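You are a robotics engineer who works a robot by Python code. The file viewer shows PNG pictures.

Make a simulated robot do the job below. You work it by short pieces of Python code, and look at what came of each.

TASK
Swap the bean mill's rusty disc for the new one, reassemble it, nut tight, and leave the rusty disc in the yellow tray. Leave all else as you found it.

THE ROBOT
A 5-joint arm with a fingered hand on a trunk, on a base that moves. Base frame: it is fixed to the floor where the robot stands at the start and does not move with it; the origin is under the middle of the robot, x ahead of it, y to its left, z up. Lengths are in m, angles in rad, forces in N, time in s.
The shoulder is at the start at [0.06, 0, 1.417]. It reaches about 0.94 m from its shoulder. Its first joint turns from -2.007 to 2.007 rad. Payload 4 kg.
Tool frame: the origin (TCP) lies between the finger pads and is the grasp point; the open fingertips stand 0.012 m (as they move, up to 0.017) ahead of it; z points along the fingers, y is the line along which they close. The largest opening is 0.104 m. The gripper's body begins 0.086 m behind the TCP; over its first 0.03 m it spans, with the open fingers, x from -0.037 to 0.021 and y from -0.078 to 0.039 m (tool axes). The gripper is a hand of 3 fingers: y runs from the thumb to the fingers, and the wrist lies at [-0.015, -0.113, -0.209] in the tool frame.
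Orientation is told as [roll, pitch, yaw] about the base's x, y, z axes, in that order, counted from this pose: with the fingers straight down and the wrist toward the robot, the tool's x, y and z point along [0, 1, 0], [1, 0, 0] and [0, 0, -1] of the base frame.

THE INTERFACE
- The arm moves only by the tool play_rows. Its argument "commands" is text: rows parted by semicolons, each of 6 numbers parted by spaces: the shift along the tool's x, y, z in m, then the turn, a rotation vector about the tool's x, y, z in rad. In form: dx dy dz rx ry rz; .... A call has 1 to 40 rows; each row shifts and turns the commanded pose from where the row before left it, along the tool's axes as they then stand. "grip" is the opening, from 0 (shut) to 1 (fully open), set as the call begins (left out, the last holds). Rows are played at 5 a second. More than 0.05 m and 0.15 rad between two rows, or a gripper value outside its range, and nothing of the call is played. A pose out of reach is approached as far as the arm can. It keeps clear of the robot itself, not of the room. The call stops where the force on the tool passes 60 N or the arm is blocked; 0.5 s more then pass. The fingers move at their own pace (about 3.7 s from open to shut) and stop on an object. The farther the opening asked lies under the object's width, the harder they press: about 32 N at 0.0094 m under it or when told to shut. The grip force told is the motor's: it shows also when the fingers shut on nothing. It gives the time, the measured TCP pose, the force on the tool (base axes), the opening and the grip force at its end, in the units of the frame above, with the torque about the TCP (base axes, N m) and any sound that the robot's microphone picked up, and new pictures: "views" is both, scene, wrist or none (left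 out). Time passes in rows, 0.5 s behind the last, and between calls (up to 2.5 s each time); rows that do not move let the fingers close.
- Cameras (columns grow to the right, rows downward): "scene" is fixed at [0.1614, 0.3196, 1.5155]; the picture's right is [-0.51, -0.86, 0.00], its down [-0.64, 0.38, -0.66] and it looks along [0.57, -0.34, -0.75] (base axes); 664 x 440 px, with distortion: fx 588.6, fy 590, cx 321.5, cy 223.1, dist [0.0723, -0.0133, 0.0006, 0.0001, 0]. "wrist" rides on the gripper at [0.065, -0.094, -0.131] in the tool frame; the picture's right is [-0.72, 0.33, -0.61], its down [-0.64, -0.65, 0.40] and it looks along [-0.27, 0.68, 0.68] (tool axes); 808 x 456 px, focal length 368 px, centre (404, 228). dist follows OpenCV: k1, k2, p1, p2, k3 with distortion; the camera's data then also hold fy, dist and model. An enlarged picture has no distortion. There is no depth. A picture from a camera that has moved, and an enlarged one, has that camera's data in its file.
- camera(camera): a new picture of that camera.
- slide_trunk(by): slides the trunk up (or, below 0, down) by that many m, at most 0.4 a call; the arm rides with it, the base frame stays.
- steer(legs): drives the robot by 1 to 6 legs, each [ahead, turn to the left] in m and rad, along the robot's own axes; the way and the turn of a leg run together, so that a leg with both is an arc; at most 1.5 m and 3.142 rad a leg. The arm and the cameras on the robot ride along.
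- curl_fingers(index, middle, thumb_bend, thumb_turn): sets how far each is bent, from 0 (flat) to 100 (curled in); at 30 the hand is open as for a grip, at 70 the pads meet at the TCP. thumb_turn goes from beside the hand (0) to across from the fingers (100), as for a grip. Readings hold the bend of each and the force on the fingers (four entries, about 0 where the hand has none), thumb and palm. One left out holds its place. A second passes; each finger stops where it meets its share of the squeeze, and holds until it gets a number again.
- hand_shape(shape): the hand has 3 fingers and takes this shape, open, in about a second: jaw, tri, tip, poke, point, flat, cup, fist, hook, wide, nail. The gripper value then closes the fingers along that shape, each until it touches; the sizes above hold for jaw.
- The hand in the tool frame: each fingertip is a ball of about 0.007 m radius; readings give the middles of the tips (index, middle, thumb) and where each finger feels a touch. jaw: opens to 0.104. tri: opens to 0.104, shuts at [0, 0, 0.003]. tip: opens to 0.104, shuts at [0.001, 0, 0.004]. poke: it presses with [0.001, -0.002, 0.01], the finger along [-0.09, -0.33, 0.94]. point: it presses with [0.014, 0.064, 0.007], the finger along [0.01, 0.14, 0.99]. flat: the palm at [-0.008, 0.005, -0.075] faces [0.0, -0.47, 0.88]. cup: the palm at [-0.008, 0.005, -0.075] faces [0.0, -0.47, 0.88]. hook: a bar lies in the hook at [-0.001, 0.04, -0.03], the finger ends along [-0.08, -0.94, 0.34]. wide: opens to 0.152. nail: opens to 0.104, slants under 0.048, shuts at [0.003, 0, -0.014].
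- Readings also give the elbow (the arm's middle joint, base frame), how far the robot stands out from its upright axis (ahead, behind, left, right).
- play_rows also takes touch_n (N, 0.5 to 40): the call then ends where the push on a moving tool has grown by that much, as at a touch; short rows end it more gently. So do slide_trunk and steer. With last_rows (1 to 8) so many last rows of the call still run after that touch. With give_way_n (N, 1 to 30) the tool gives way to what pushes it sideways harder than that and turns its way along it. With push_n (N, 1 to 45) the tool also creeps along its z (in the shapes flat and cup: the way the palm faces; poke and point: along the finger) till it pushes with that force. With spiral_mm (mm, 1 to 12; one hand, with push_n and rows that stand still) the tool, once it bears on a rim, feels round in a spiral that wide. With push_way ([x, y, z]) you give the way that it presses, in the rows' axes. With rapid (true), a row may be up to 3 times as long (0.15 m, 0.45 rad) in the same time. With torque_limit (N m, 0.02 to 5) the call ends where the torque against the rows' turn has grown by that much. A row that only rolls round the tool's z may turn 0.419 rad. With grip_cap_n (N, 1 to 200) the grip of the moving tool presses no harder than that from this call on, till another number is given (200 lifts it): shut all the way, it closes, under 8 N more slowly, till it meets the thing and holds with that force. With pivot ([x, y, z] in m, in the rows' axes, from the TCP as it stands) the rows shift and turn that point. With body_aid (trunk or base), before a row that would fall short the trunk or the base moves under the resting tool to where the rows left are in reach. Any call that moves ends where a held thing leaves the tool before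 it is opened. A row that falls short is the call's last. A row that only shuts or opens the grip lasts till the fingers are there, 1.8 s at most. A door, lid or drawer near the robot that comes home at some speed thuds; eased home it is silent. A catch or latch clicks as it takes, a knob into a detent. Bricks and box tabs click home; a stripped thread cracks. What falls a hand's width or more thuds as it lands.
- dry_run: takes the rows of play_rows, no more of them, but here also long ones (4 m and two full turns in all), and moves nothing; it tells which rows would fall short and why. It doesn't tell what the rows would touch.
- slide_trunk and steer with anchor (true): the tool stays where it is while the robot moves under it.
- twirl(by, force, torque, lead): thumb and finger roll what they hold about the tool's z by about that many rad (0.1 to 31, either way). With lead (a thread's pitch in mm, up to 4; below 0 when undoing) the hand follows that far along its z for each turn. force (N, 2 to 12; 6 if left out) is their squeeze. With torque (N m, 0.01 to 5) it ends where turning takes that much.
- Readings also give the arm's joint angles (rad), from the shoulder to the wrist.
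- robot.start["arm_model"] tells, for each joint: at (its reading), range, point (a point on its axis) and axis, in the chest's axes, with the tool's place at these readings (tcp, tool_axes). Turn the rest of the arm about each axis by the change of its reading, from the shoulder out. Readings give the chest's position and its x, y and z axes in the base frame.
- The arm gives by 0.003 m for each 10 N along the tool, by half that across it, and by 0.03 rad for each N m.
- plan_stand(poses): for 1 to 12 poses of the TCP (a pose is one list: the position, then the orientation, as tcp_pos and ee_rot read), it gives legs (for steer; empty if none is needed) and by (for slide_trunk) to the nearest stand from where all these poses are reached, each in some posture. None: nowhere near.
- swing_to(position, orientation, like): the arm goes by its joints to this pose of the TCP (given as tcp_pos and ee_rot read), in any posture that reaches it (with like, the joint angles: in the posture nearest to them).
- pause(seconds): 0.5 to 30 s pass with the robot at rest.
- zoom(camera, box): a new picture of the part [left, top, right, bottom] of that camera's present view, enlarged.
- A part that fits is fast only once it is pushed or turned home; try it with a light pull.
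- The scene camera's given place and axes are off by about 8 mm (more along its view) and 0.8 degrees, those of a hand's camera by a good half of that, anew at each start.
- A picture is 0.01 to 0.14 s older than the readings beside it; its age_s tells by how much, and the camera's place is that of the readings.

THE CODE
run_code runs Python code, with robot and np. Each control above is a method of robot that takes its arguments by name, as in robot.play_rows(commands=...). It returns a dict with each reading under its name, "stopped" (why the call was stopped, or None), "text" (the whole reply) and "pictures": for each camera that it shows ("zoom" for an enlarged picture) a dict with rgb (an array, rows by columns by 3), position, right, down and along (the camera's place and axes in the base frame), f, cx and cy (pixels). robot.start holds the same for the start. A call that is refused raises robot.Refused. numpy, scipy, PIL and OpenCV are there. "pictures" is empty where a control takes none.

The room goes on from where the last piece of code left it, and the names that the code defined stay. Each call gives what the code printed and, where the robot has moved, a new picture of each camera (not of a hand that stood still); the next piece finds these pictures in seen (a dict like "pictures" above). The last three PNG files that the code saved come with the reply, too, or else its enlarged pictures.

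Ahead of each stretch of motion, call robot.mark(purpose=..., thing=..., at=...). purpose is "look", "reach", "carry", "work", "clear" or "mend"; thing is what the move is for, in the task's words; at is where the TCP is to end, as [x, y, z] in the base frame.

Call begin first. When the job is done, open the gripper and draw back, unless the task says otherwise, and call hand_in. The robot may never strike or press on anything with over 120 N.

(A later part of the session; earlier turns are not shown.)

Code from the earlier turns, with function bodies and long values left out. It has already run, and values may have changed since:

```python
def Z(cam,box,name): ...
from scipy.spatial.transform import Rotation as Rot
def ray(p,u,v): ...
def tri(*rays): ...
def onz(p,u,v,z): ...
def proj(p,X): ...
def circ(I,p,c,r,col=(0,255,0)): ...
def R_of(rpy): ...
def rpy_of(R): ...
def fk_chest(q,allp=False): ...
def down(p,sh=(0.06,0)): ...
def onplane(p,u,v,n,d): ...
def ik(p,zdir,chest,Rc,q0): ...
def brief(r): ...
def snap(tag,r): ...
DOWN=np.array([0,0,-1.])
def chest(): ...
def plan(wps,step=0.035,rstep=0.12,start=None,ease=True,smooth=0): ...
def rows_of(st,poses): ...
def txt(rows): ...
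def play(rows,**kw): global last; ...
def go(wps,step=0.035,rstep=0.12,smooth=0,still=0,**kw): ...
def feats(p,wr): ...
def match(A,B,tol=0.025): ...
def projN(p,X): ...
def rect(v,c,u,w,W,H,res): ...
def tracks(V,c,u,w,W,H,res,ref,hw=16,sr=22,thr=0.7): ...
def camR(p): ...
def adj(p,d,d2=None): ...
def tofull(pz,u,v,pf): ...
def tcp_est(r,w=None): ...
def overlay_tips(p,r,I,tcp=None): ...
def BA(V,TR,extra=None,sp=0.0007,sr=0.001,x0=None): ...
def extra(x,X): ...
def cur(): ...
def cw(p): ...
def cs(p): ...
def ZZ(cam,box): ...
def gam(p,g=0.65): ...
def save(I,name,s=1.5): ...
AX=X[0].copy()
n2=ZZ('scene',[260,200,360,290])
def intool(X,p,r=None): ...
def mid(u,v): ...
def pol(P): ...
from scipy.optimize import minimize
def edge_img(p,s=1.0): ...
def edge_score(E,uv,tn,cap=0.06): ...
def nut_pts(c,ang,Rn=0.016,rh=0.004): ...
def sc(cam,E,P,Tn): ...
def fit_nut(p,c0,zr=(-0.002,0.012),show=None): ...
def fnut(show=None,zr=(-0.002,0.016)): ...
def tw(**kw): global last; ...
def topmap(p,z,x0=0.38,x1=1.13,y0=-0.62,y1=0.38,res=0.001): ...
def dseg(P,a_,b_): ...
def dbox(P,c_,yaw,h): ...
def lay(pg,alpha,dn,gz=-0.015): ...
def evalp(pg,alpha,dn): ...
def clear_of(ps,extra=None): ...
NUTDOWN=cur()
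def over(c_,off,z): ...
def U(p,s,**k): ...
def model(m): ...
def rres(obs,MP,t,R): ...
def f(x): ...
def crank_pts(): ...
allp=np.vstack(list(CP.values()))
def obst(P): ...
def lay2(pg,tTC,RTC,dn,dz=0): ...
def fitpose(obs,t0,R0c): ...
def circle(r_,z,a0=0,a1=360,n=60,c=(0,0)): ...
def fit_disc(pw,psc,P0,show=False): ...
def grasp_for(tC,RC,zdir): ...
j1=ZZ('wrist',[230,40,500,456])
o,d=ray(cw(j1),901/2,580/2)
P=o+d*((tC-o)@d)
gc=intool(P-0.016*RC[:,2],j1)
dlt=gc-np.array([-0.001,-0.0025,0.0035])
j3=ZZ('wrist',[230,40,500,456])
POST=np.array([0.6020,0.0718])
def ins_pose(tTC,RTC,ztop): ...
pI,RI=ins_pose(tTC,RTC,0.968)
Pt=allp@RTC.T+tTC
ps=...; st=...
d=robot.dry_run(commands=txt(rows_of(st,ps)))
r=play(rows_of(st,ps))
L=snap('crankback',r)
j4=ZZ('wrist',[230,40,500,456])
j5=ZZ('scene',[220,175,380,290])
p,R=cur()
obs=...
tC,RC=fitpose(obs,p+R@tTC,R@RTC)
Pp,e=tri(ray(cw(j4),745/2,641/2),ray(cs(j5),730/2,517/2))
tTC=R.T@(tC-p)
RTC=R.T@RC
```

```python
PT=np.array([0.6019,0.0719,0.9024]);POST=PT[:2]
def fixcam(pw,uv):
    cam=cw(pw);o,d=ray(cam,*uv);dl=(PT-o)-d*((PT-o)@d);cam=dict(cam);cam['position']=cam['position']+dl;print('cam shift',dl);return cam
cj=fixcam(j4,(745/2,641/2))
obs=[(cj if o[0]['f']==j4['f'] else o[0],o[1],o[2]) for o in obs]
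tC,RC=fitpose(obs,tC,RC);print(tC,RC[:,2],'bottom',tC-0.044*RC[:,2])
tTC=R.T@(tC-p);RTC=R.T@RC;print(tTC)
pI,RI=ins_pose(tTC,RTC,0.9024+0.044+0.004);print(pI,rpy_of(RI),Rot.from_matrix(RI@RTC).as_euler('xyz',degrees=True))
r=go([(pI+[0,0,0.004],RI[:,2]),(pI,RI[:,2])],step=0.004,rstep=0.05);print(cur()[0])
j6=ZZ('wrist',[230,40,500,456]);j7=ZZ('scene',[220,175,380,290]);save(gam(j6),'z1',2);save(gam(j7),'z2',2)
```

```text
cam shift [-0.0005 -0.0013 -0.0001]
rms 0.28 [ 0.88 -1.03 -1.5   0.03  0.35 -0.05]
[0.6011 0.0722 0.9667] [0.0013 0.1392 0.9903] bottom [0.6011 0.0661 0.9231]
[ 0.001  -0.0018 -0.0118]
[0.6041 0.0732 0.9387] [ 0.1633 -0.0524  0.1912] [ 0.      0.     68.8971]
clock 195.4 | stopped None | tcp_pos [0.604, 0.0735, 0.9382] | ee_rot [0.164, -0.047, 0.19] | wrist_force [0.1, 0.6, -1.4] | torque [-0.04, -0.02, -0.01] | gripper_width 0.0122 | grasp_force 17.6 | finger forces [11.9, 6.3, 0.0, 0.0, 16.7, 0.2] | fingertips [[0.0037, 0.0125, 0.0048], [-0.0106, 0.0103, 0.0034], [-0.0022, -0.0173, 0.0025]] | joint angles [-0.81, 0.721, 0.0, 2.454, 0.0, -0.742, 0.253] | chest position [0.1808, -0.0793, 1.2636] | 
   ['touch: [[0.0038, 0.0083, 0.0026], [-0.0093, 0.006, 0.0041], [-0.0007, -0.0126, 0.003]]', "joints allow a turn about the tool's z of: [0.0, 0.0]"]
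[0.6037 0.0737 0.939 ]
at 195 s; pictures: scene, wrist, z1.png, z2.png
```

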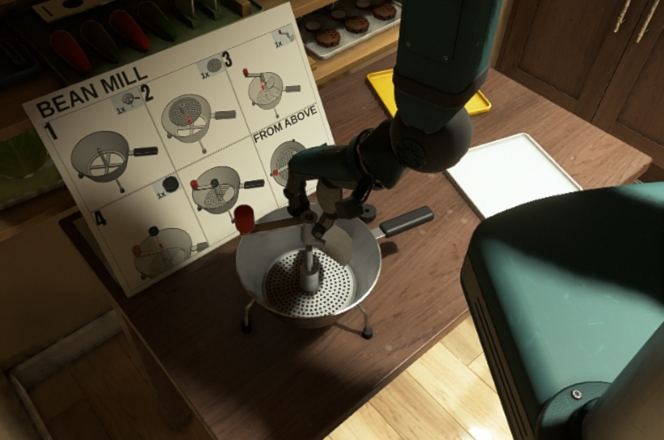

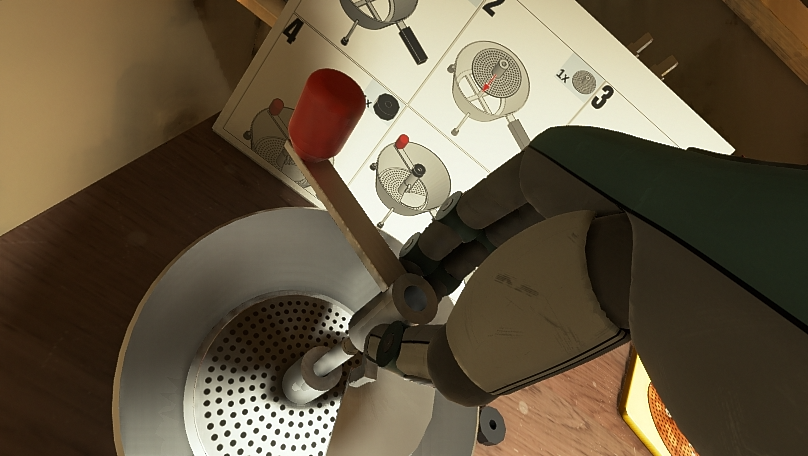

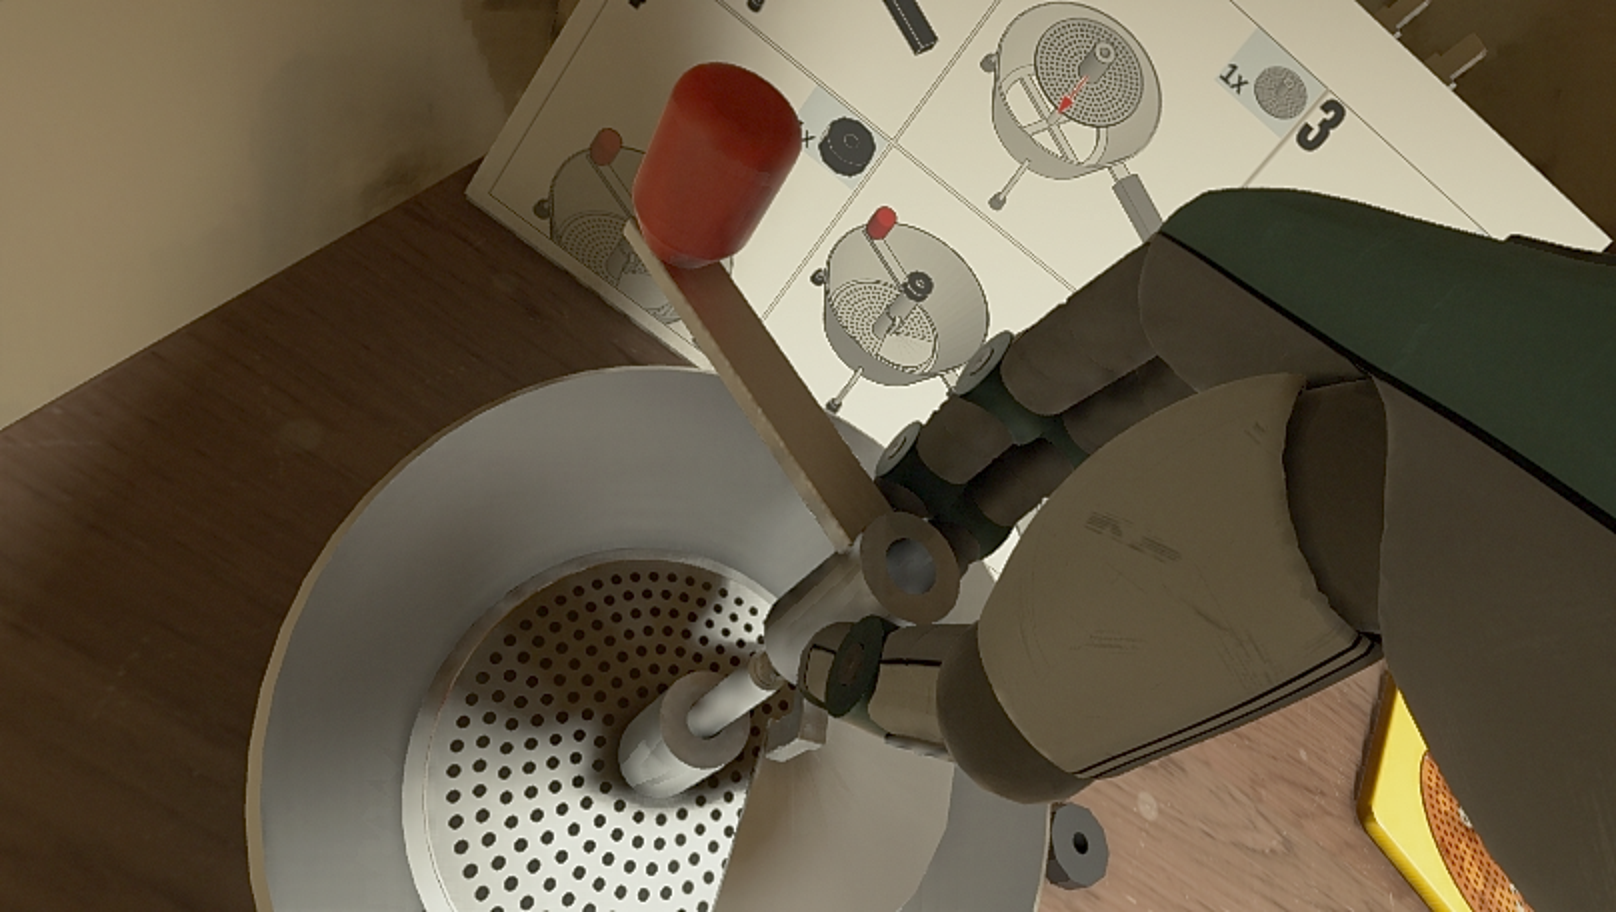

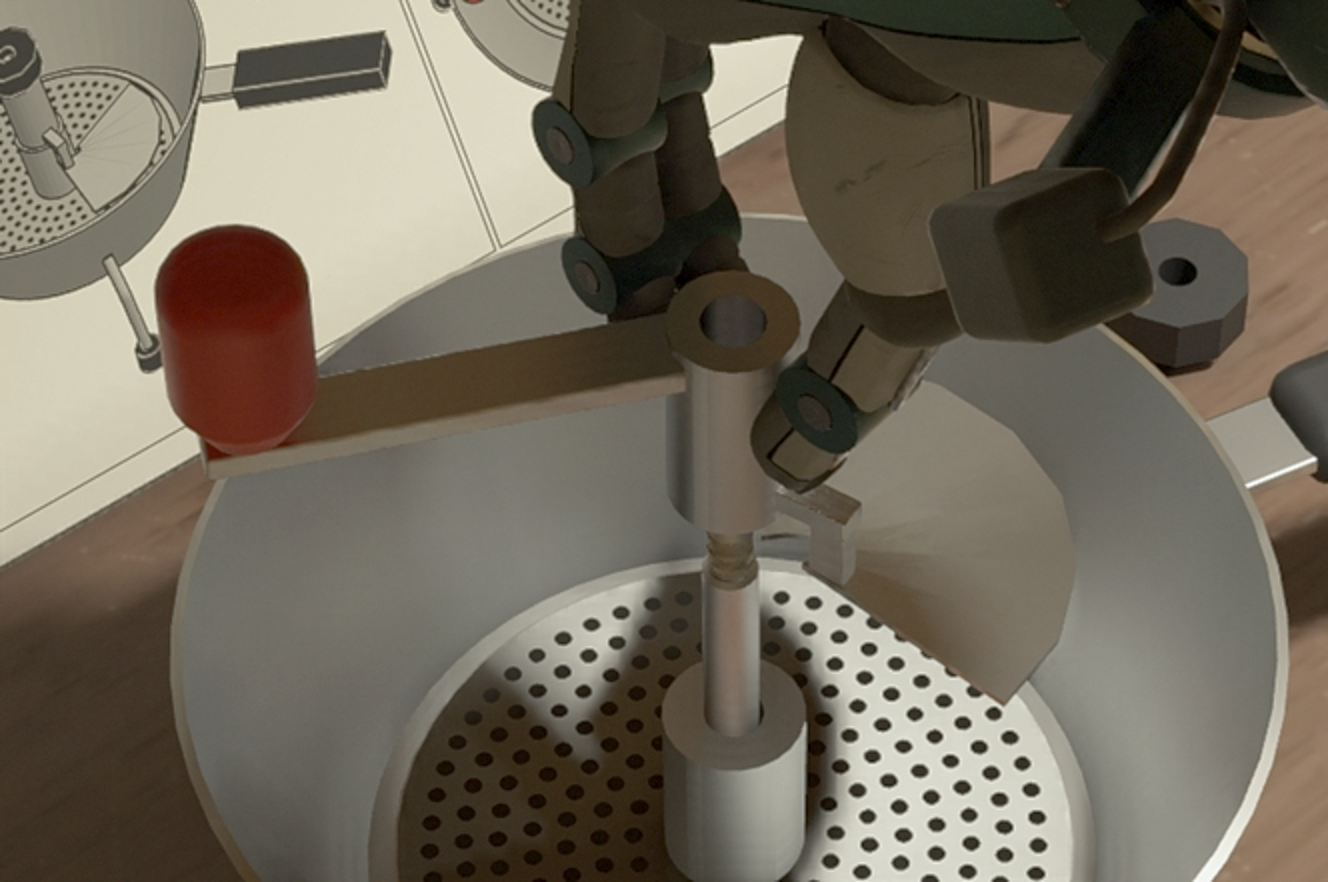

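```python
p,R=cur()
HT=onz(cs(j7),734/2,713/2,0.8452);print(HT,2*projN(cj,HT)[0])
def fixcam2(pw,uv,X_):
    cam=cw(pw);o,d=ray(cam,*uv);dl=(X_-o)-d*((X_-o)@d);cam=dict(cam);cam['position']=cam['position']+dl;print('cam shift',dl);return cam
for cam in (cw(j6),fixcam2(j6,(706/2,719/2),HT)):
    obs=U(cs(j7),2,top=(733.5,321),end=(208,460),root=(686,374),hiOut=(1008,699),hiIn=(804,563),brN=(841,523),brF=(861,502))+U(cam,2,top=(910,567),end=(632,220),root=(853,540),brN=(801,738),brF=(826,743),hiIn=(769,723))
    tC,RC=fitpose(obs,p+R@tTC,R@RTC);print(tC,RC[:,2],'bottom',tC-0.044*RC[:,2],'off',tC-0.044*RC[:,2]-PT)
```

```text
[0.6025 0.0712 0.8452] [654.6052 685.6985]
cam shift [-0.0002 -0.0005 -0.    ]
rms 0.42 [ 0.14 -0.69  2.18  0.59 -0.04  4.65]
[0.6016 0.0716 0.9529] [ 0.0051 -0.011   0.9999] bottom [0.6014 0.0721 0.909 ] off [-0.0005  0.0002  0.0066]
rms 0.34 [ 0.39 -1.03  1.68  0.58  0.07  4.6 ]
[0.6019 0.0713 0.9524] [ 0.0073 -0.0107  0.9999] bottom [0.6016 0.0718 0.9084] off [-0.0003 -0.0001  0.006 ]
at 195 s; pictures: none, as the robot has not moved
```

```python
zI=R[:,2];xy=p[:2]+[0.0003,0.0003]
st,ps=plan([([*xy,p[2]-0.003],zI),([*xy,0.88],zI)],0.0035);st2,ps2=plan([([*xy,0.871],zI)],0.002,start=ps[-1])
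r=play(rows_of(st,ps+ps2),touch_n=4.5);print(cur()[0])
j8=ZZ('wrist',[260,190,500,420]);j9=ZZ('scene',[240,195,400,300]);save(gam(j8),'z1',1.5);save(gam(j9),'z2',2)
```

```text
clock 200.4 | stopped stopped in row 22: the force on the tool changed by as much as was asked; the commanded pose now lies on the row's line, as far along as the tool got | tcp_pos [0.6039, 0.0732, 0.8739] | ee_rot [0.162, -0.047, 0.19] | wrist_force [1.4, 0.2, -0.7] | torque [-0.04, 0.05, 0.03] | gripper_width 0.0123 | grasp_force 18.0 | finger forces [13.0, 5.4, 0.0, 0.1, 16.2, 0.0] | fingertips [[0.0087, 0.0113, 0.0038], [-0.0106, 0.0103, 0.0034], [-0.0005, -0.0165, 0.0026]] | joint angles [-0.808, 0.951, 0.0, 2.353, 0.0, -0.871, 0.251] | chest position [0.1806, -0.0795, 1.2636] | 
   ['touch: [[0.0064, 0.0086, 0.0021], [-0.0082, 0.0059, 0.0036], [0.0001, -0.0115, 0.0035]]', "joints allow a turn about the tool's z of: [0.0, 0.0]", "stopped in row 22: the force on the tool changed by as much as was asked; the commanded pose now lies on the row's line, as far along as the tool got"]
[0.6038 0.0725 0.8748]
at 200 s; pictures: scene, wrist, z1.png, z2.png
```

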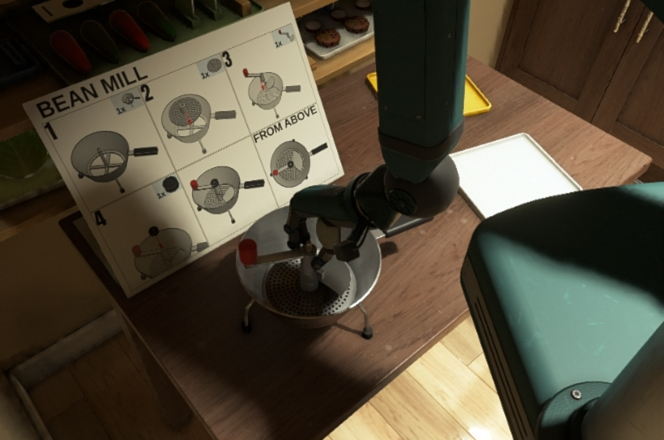

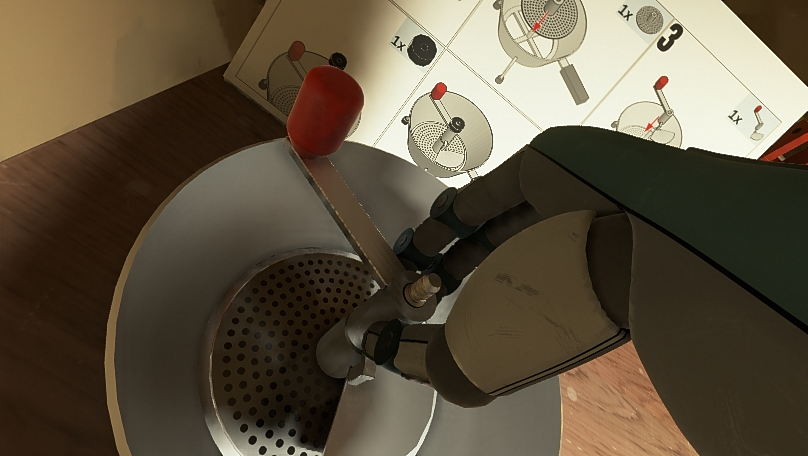

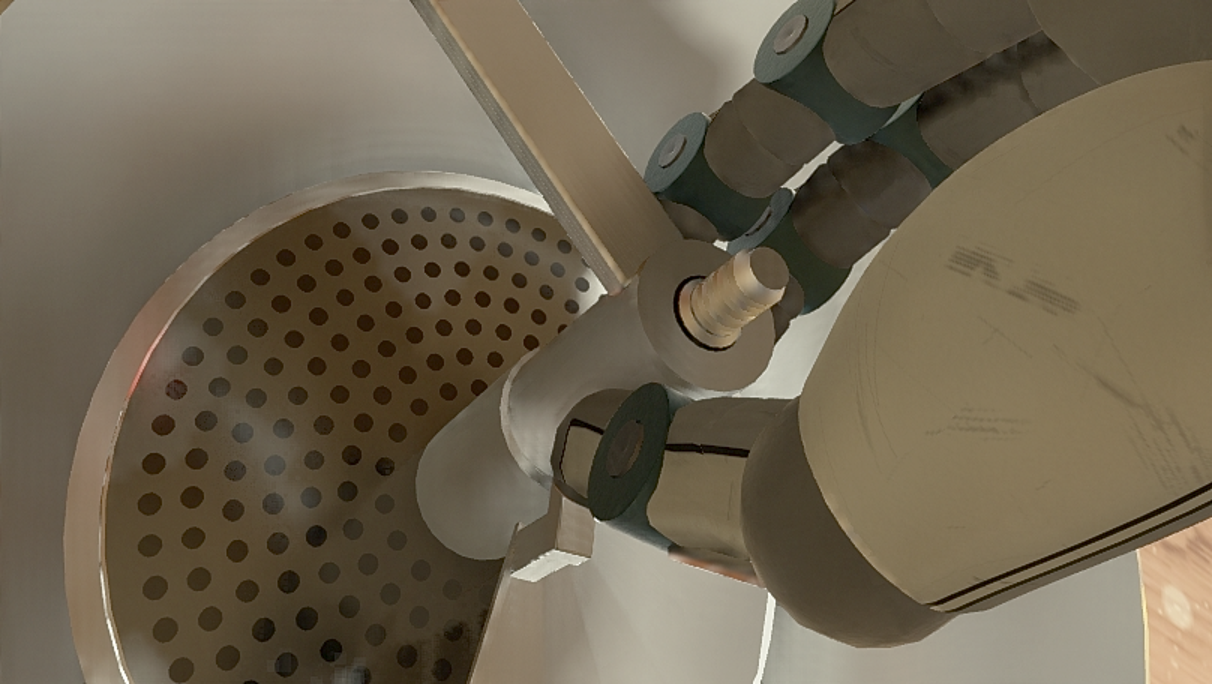

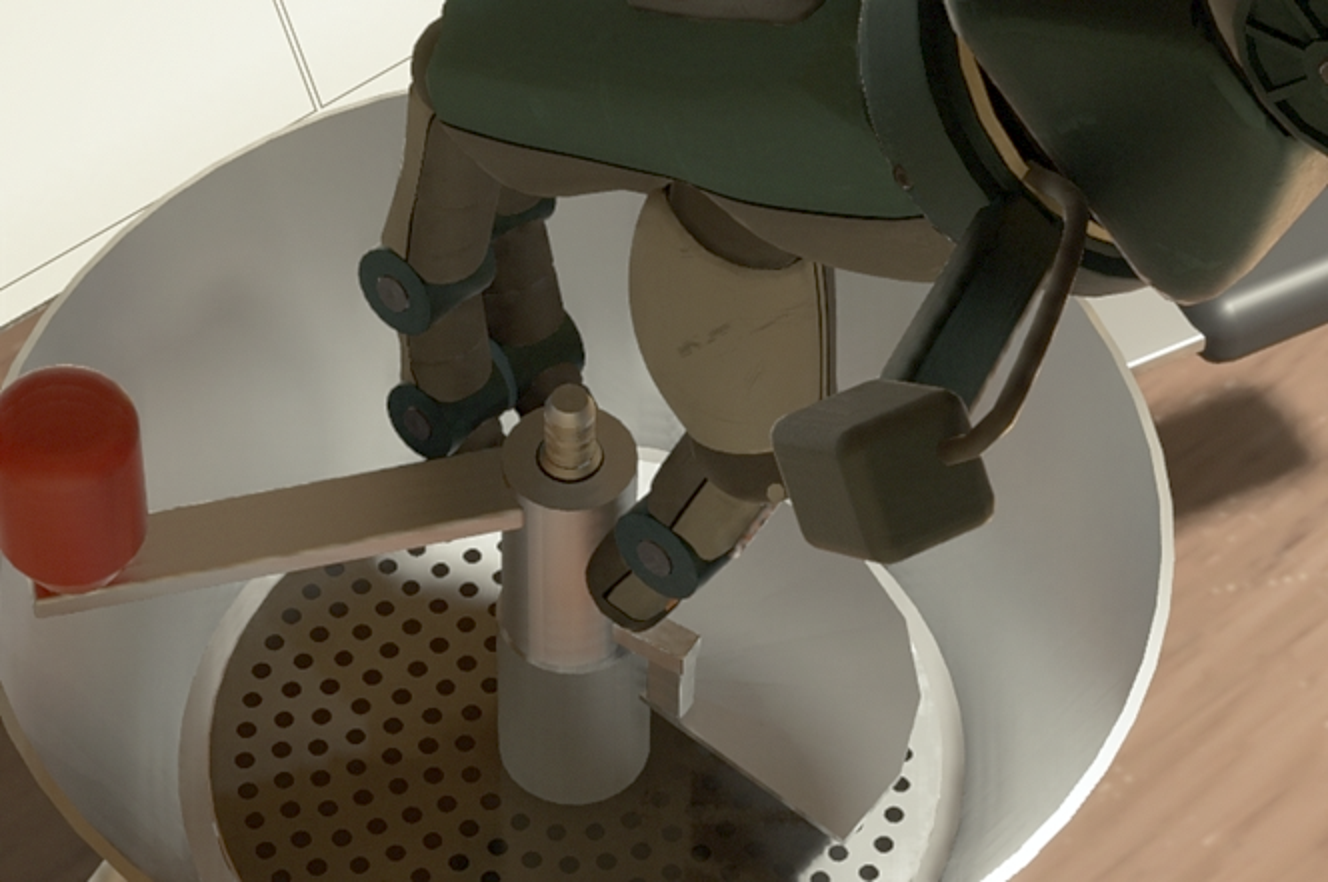

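```python
robot.mark(purpose='clear',thing='crank',at=[0.604,0.073,0.94])
r=play([np.zeros(6)]*2,grip=0.44)
p,R=cur();pn=NUTDOWN[0]+[0,0,0.0008]
st,ps=plan([([*p[:2],0.945],R[:,2]),([0.665,-0.035,0.945],DOWN),([*pn[:2],0.90],DOWN)],0.03,smooth=2);print(clear_of(ps[2:]))
robot.mark(purpose='reach',thing='nut',at=list(map(float,pn)))
r=play(rows_of(st,ps))
last=robot.hand_shape(shape='tip')
r=go([([*pn[:2],0.80],DOWN),(pn,DOWN)],step=0.013,smooth=2,grip=0.5);print(cur()[0],pn)
q1=ZZ('wrist',[300,215,480,420]);ms4=ZZ('scene',[260,215,360,315]);save(gam(q1),'z1',1.5);save(gam(ms4),'z2',1.5)
```

```text
clock 201.8 | stopped None | tcp_pos [0.6026, 0.0738, 0.8752] | ee_rot [0.164, -0.047, 0.19] | wrist_force [-0.2, 0.3, 0.0] | torque [-0.04, -0.04, 0.01] | gripper_width 0.0466 | grasp_force 0.1 | finger forces [0.0, 0.0, 0.0, 0.0, 0.0, 0.0] | fingertips [[0.0062, 0.0301, 0.005], [-0.0106, 0.03, 0.0048], [0.0001, -0.0308, 0.003]] | joint angles [-0.812, 0.953, 0.0, 2.353, 0.0, -0.876, 0.253] | chest position [0.1805, -0.0795, 1.2636] | 
   ['mean force: [0.42, -0.14, -0.06]', "joints allow a turn about the tool's z of: [0.0, 0.0]"]
{'handle': 0.059, 'bowl': 0.043, 'white': 0.201, 'hub': 0.263, 'yellow': 0.229, 'board': 0.119, 'post': 0.026}
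clock 204.6 | stopped None | tcp_pos [0.7009, -0.097, 0.8966] | ee_rot [-0.002, 0.005, -0.014] | wrist_force [-0.2, 0.4, -0.3] | torque [-0.03, -0.01, -0.01] | gripper_width 0.0467 | grasp_force 0.0 | finger forces [0.1, 0.1, 0.1, 0.0, 0.1, 0.1] | fingertips [[0.0062, 0.0301, 0.005], [-0.0106, 0.03, 0.0048], [0.0001, -0.0308, 0.003]] | joint angles [-0.405, 0.857, 0.0, 2.187, 0.0, -0.543, 0.0] | chest position [0.1806, -0.0795, 1.2636] | 
   ["joints allow a turn about the tool's z of: [0.0, 0.0]"]
clock 208.3 | stopped None | tcp_pos [0.7016, -0.0946, 0.7755] | ee_rot [0.002, 0.005, -0.013] | wrist_force [-0.5, 0.3, 0.1] | torque [0.02, 0.01, 0.02] | gripper_width 0.0503 | grasp_force 0.1 | finger forces [0.0, 0.0, 0.0, 0.0, 0.1, 0.0] | fingertips [[-0.0006, 0.0328, 0.0039], [-0.0091, -0.0038, -0.0475], [0.0002, -0.0342, 0.0028]] | joint angles [-0.407, 1.227, 0.0, 1.962, 0.0, -0.688, 0.002] | chest position [0.1805, -0.0795, 1.2636] | 
   ["joints allow a turn about the tool's z of: [0.0, 0.0]"]
[ 0.7008 -0.0947  0.7763] [ 0.7005 -0.0955  0.7753]
at 208 s; pictures: scene, wrist, z1.png, z2.png
```

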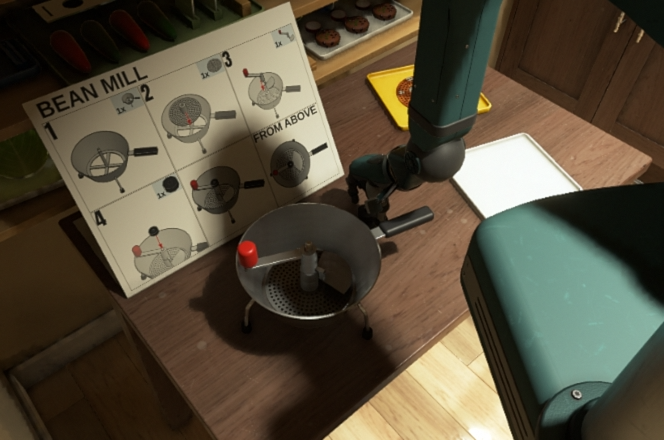

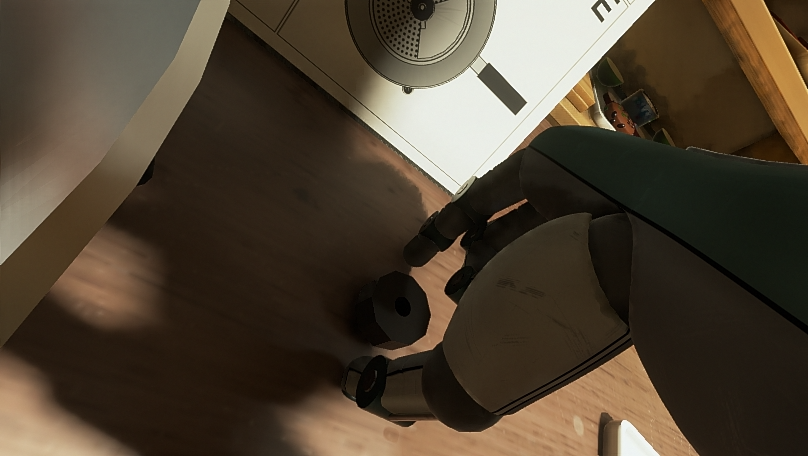

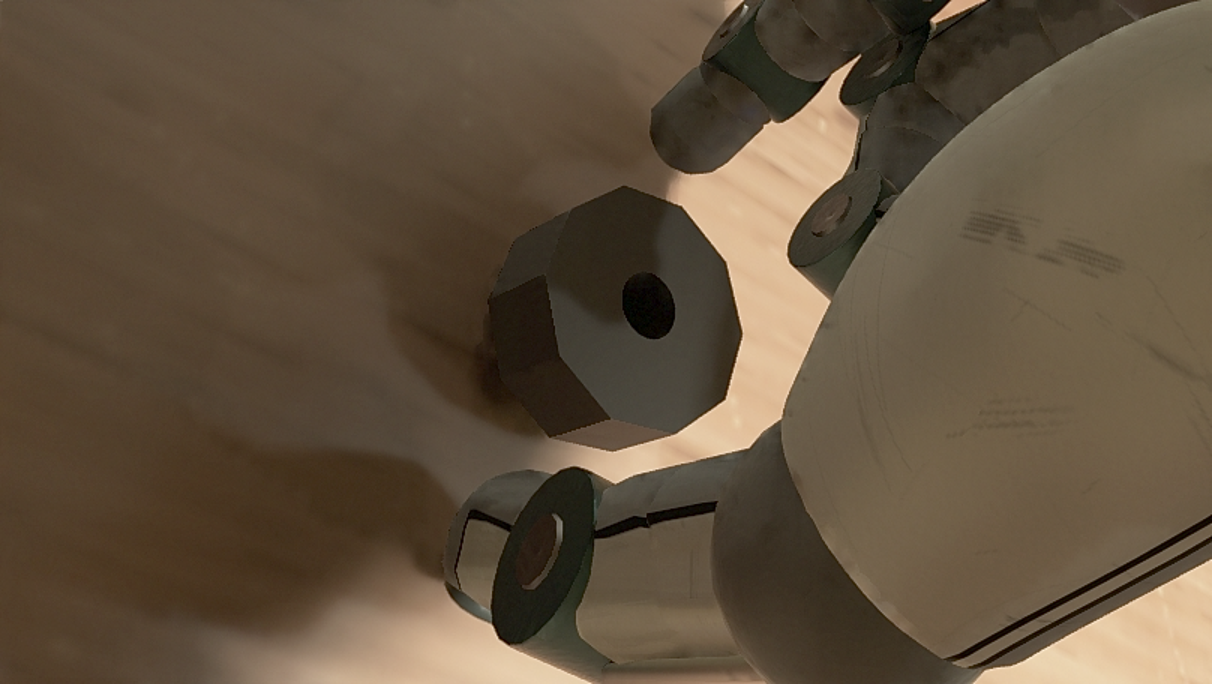

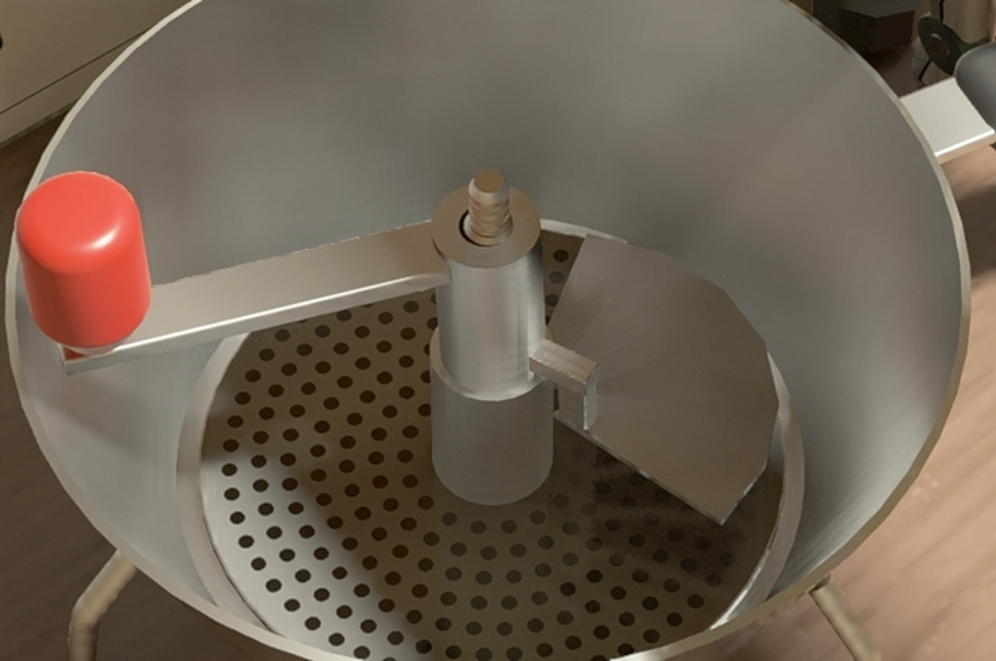

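```python
r=play([[0,-0.0006,0.0006,0,0,0]]+[np.zeros(6)]*6,grip=0.0,grip_cap_n=9);assert r['finger forces'][0]>3
p,R=cur();NI=over(POST,[0.0003,-0.0018],0.924)
st,ps=plan([([*p[:2],0.91],DOWN),([0.66,-0.03,0.942],DOWN),([*NI[:2],0.942],DOWN),(NI,DOWN)],0.028,smooth=2);print(clear_of(ps),NI)
robot.mark(purpose='carry',thing='nut',at=[float(NI[0]),float(NI[1]),0.906])
r=play(rows_of(st,ps));L=snap('nutback',r);print(tcp_est(r,L['w']))
q2=ZZ('wrist',[300,215,480,420]);q3=ZZ('scene',[260,195,360,285]);save(gam(q2),'z1',2);save(gam(q3),'z2',2)
```

```text
clock 211.1 | stopped None | tcp_pos [0.7006, -0.0949, 0.7761] | ee_rot [0.0, 0.005, -0.013] | wrist_force [-0.6, 0.1, 0.7] | torque [-0.03, 0.0, 0.0] | gripper_width 0.0264 | grasp_force 9.0 | finger forces [8.5, 0.0, 0.0, 0.0, 8.4, 0.0] | fingertips [[0.0005, 0.0188, 0.0038], [-0.0083, -0.0028, -0.0586], [-0.0003, -0.0205, 0.0029]] | joint angles [-0.407, 1.229, 0.0, 1.962, 0.0, -0.691, 0.002] | chest position [0.1805, -0.0795, 1.2636] | 
   ['mean force: [-0.1, -0.22, 0.49]', 'touch: [[-0.0005, 0.015, 0.0034], -, [-0.0001, -0.0157, 0.003]]', "joints allow a turn about the tool's z of: [0.0, 0.0]"]
{'handle': 0.032, 'bowl': 0.038, 'white': 0.162, 'hub': 0.235, 'yellow': 0.188, 'board': 0.059, 'post': 0.025} [0.6037 0.0723 0.924 ]
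clock 214.6 | stopped None | tcp_pos [0.6044, 0.071, 0.9241] | ee_rot [-0.001, -0.007, 0.411] | wrist_force [0.1, 1.0, -0.8] | torque [0.0, 0.02, -0.03] | gripper_width 0.0264 | grasp_force 9.1 | finger forces [8.5, 0.0, 0.0, 0.1, 8.4, 0.0] | fingertips [[0.0005, 0.0188, 0.0038], [-0.0079, -0.0021, -0.0585], [-0.0003, -0.0205, 0.0029]] | joint angles [-0.827, 0.744, 0.0, 2.402, 0.0, -0.656, -0.002] | chest position [0.1805, -0.0795, 1.2636] | 
   ['touch: [[-0.0007, 0.0138, 0.0039], -, [0.0001, -0.0152, 0.0031]]', "joints allow a turn about the tool's z of: [0.0, 0.0]"]
[[0.6044 0.071  0.9241]
 [0.6035 0.0718 0.9247]
 [0.6038 0.0713 0.9227]]
at 215 s; pictures: scene, wrist, z1.png, z2.png
```

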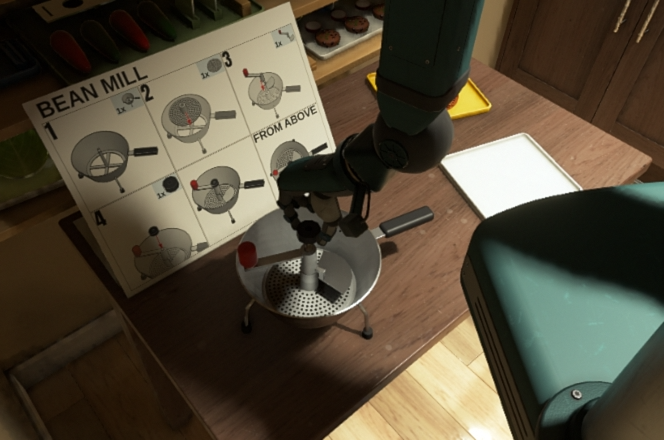

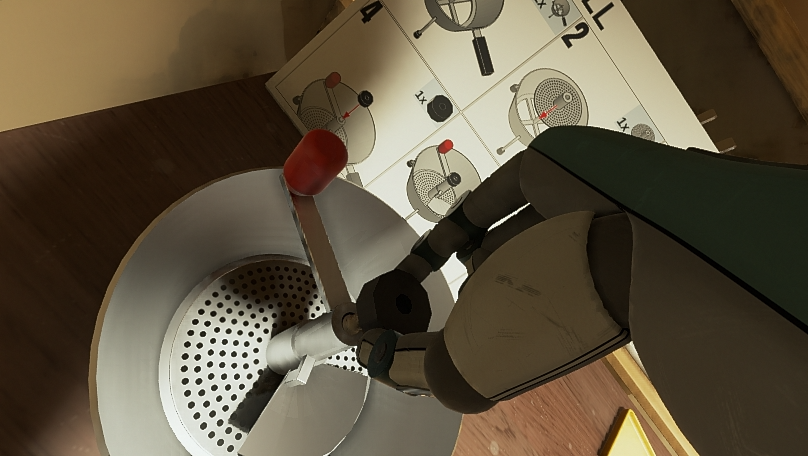

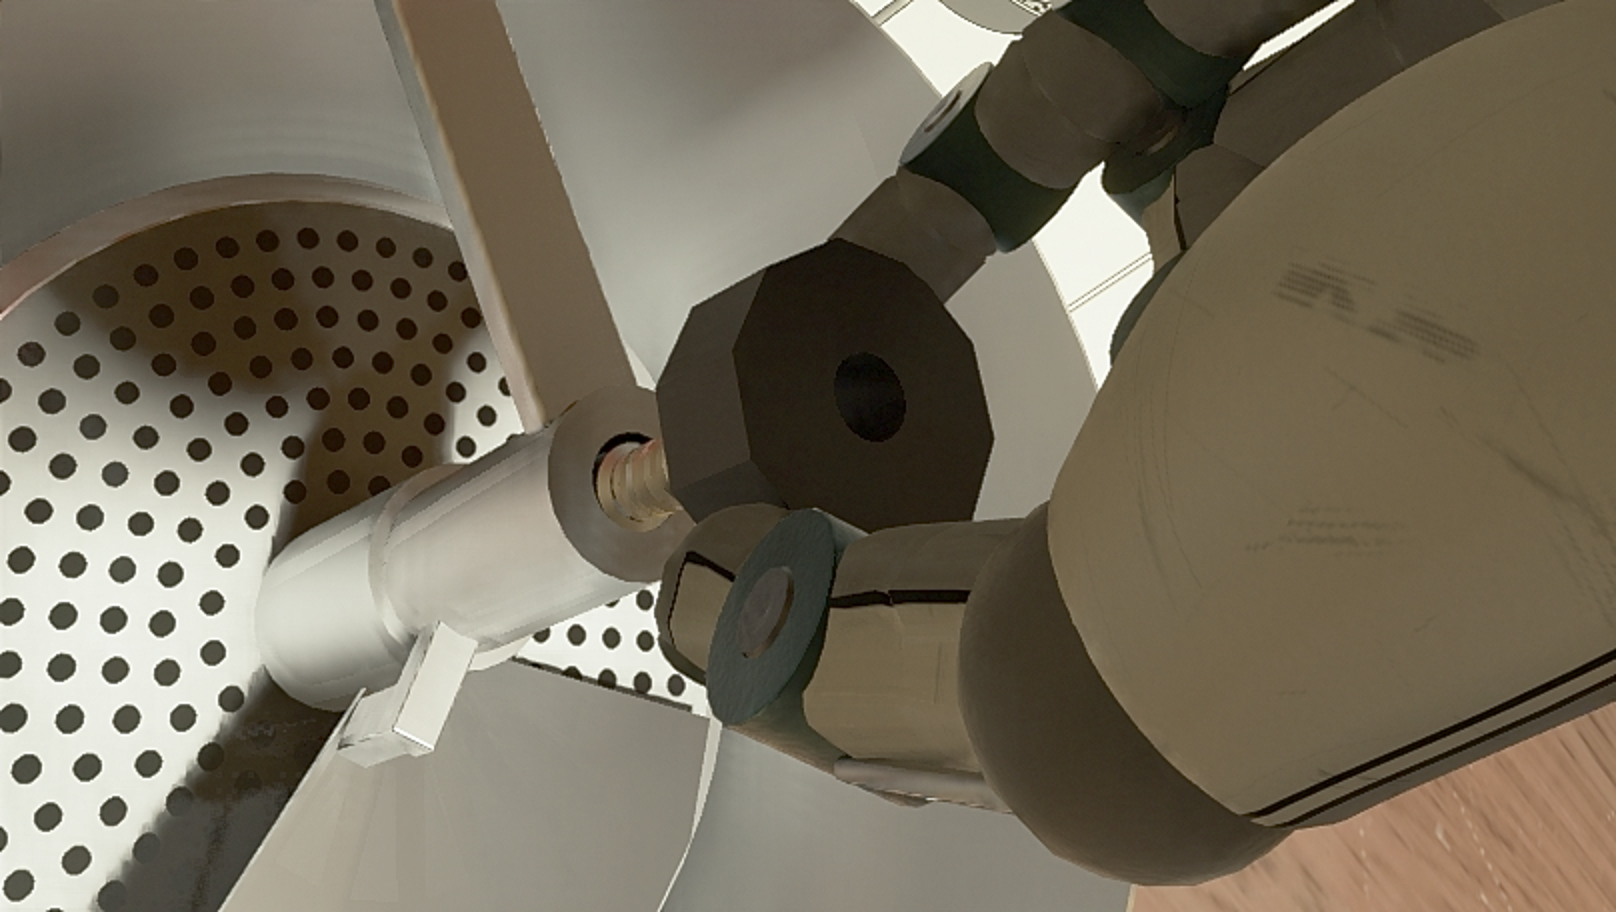

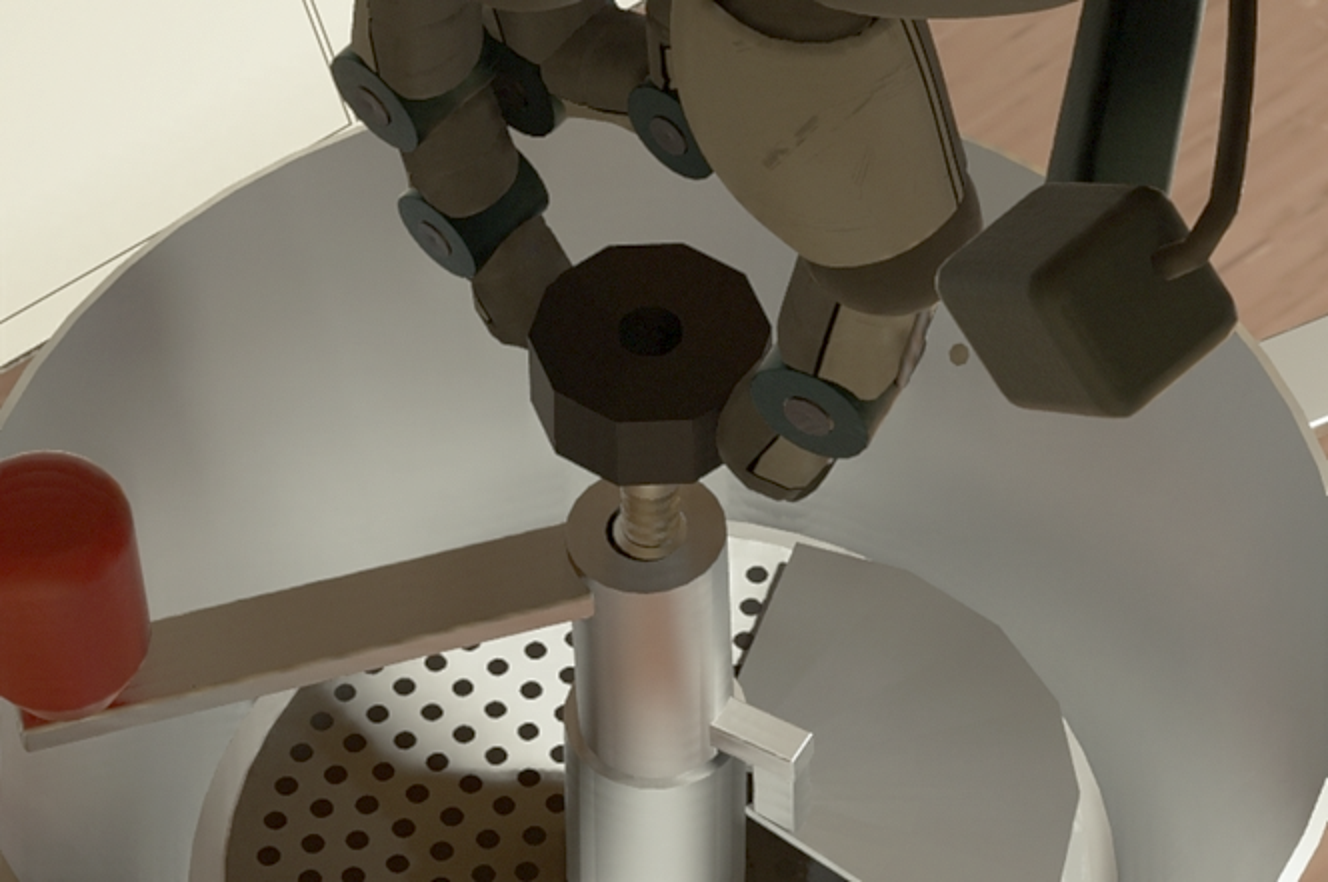

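```python
TT_=onz(cs(q3),647/2,531/2,0.8886);print('tube top',TT_)
cq=fixcam2(q2,(628/2,483/2),TT_)
for cam in (cw(q2),cq):
    P,e=tri(ray(cam,870/2,397/2),ray(cs(q3),651/2,331/2));print(P,e,P[:2]-POST)
def fit_nut6(cams,P0,ang0):
    Es=[edge_img(c_,1.2) for c_ in cams]
    def pts(x):
        Pn,Tn=nut_pts(np.zeros(3),np.radians(ang0+5*x[5]));R=Rot.from_rotvec([x[3]*0.05,x[4]*0.05,0]).as_matrix();return Pn@R.T+P0+x[:3]*1e-3,Tn@R.T,R
    f=lambda x:-sum(sc(c_,E,*pts(x)[:2]) for c_,E in zip(cams,Es))
    x=min((np.r_[0,0,0,0,0,a/5] for a in range(0,36,3)),key=f)
    x=minimize(f,x,method='Nelder-Mead',options=dict(initial_simplex=np.r_[[x],x+0.3*np.eye(6)],xatol=0.01,fatol=1e-5)).x
    R=pts(x)[2];t=P0+x[:3]*1e-3;print('top',t,'axis',R[:,2],'bottom off',(t-0.019*R[:,2])-PT,-f(x));return t,R
tN,RN=fit_nut6([cq,cs(q3)],P,0)
```

```text
tube top [0.6019 0.0726 0.8886]
cam shift [ 0.0008 -0.      0.0005]
[0.6047 0.0701 0.9256] [np.float64(0.0001672711552837461), np.float64(0.00016727115528377277)] [ 0.0028 -0.0018]
[0.6038 0.0706 0.9275] [np.float64(0.00023157263361200998), np.float64(0.00023157263361195835)] [ 0.0019 -0.0013]
top [0.6042 0.0704 0.927 ] axis [-0.0049 -0.0074  1.    ] bottom off [ 0.0024 -0.0013  0.0056] 2.9741942977714313
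at 215 s; pictures: none, as the robot has not moved
```

```python
p,R=cur();xy=p[:2]+[-0.0014,0.0012]
r=go([([*xy,p[2]-0.003],DOWN),([*xy,0.902],DOWN)],step=0.0017,touch_n=3);print(cur()[0])
AX[:2]=POST
q4=ZZ('wrist',[300,215,480,420]);save(gam(q4),'z1',1.5);print(fnut('z2'))
print('orig',fit_nut(n2,AX))
```

```text
clock 217.7 | stopped stopped in row 13: the force on the tool changed by as much as was asked; the commanded pose now lies on the row's line, as far along as the tool got | tcp_pos [0.6028, 0.0727, 0.9073] | ee_rot [0.0, -0.007, 0.411] | wrist_force [1.0, 0.0, 1.8] | torque [-0.04, 0.03, -0.01] | gripper_width 0.0243 | grasp_force 8.8 | finger forces [8.8, 0.0, 0.0, 0.1, 8.3, 0.0] | fingertips [[0.0005, 0.0188, 0.0038], [-0.0079, -0.0021, -0.0585], [-0.0011, -0.0211, 0.0028]] | joint angles [-0.831, 0.803, 0.0, 2.381, 0.0, -0.695, 0.002] | chest position [0.1805, -0.0795, 1.2636] | 
   ['touch: [[-0.0008, 0.0146, 0.0046], -, [-0.0002, -0.0159, 0.003]]', "joints allow a turn about the tool's z of: [0.0, 0.0]", "stopped in row 13: the force on the tool changed by as much as was asked; the commanded pose now lies on the row's line, as far along as the tool got"]
[0.6026 0.0729 0.9076]
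{'side': -0.05, 'rise': 3.33, 'ang': 27.7, 'R': 15.95, 'score': 1.88}
orig {'side': np.float64(0.52), 'rise': np.float64(0.24), 'ang': np.float64(31.8), 'R': np.float64(15.93), 'score': np.float64(2.08)}
at 218 s; pictures: scene, wrist, z1.png, z2.png
```

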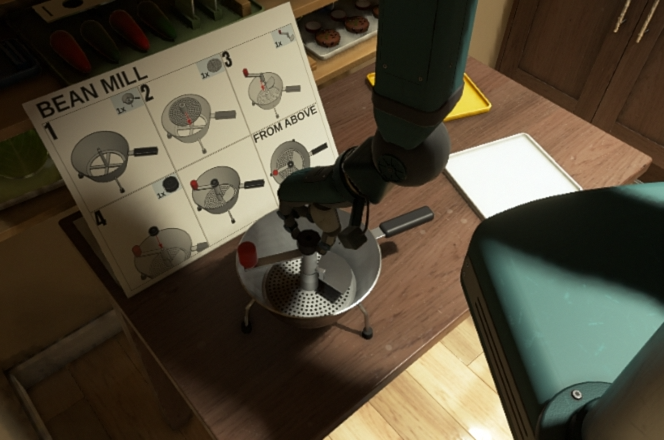

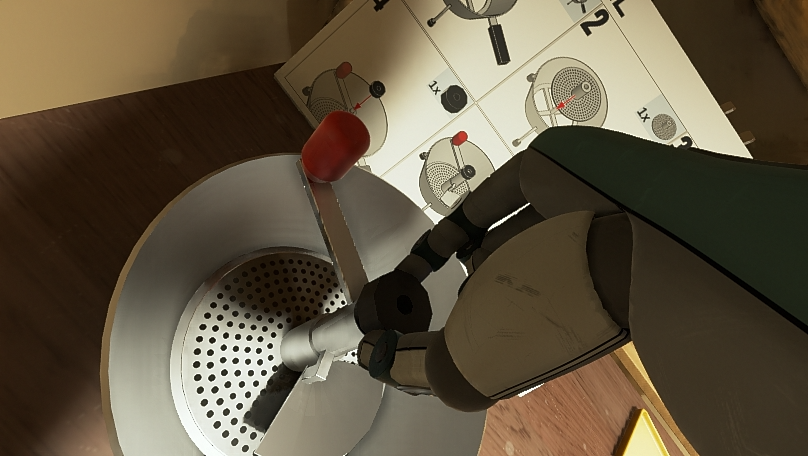

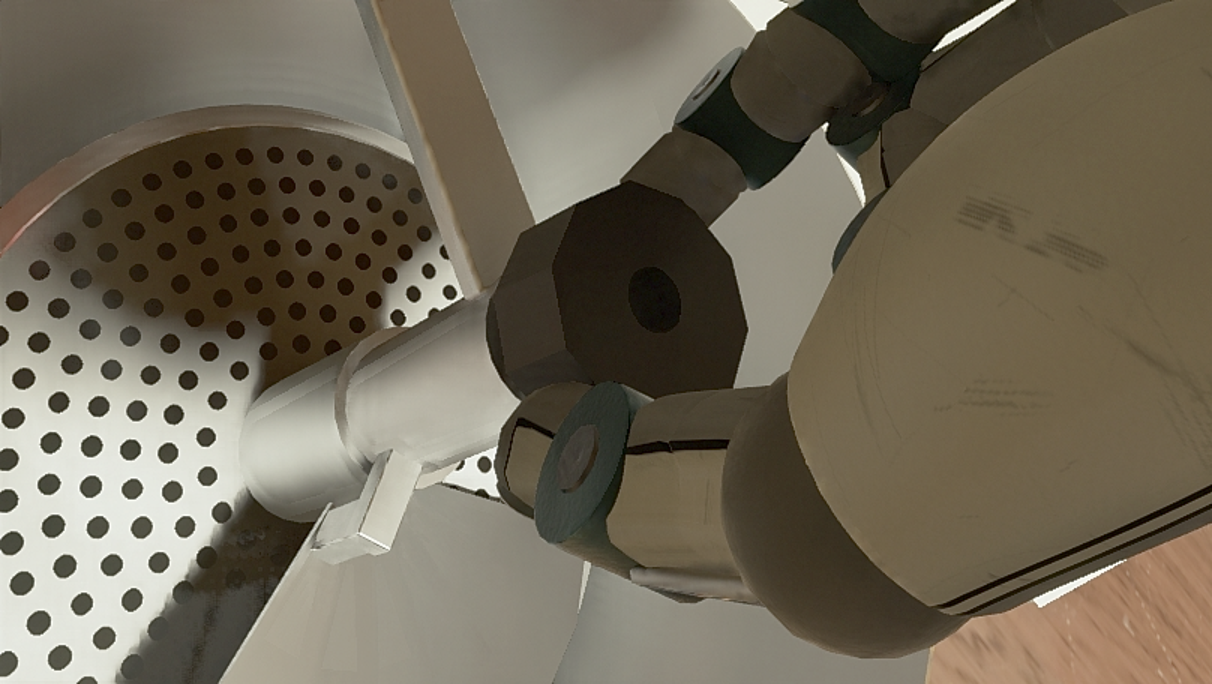

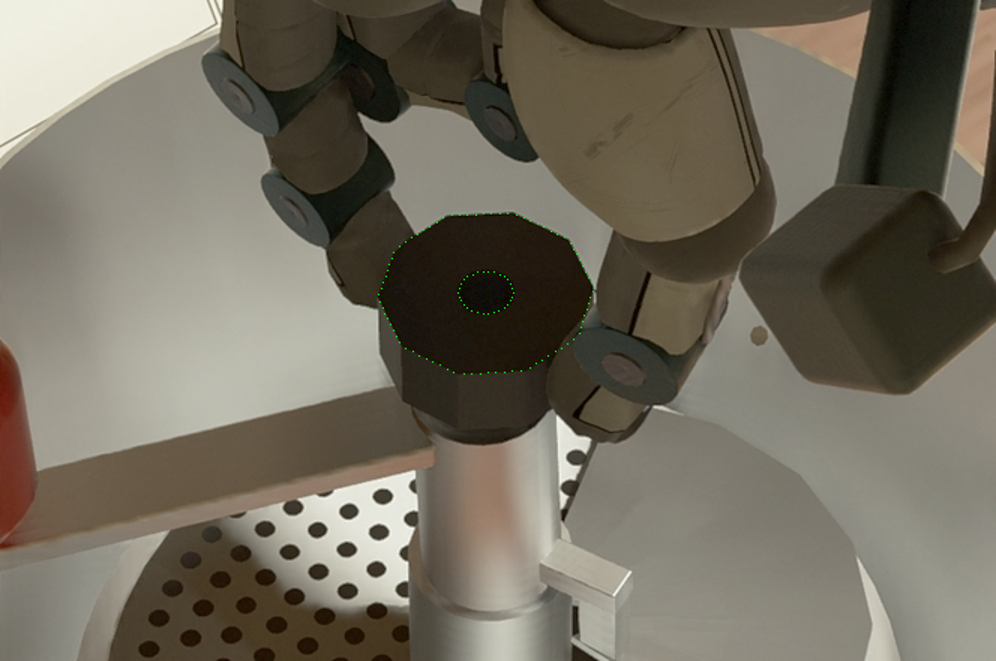

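```python
robot.mark(purpose='work',thing='nut',at=[0.603,0.073,0.904])
tw(by=3.14,force=8);o=fnut('z1');print(o)
q5=ZZ('wrist',[300,215,480,420]);save(gam(q5),'z2',1.5)
```

```text
['clock: 228.5', 'tcp_pos: [0.6025, 0.0725, 0.9073]', 'ee_rot: [0.0, -0.007, 0.411]', 'wrist_force: [0.1, 0.6, 0.1]', 'torque: [0.01, -0.01, 0.01]', 'gripper_width: 0.0313', 'fingertips: [[0.0036, 0.0224, 0.0044], [-0.0069, -0.0032, -0.0513], [-0.005, -0.0249, 0.0036]]', 'fingers rolled: 3.107', 'strokes: 5']
{'side': -0.05, 'rise': 2.46, 'ang': 27.9, 'R': 15.97, 'score': 1.95}
at 228 s; pictures: scene, wrist, z1.png, z2.png
```

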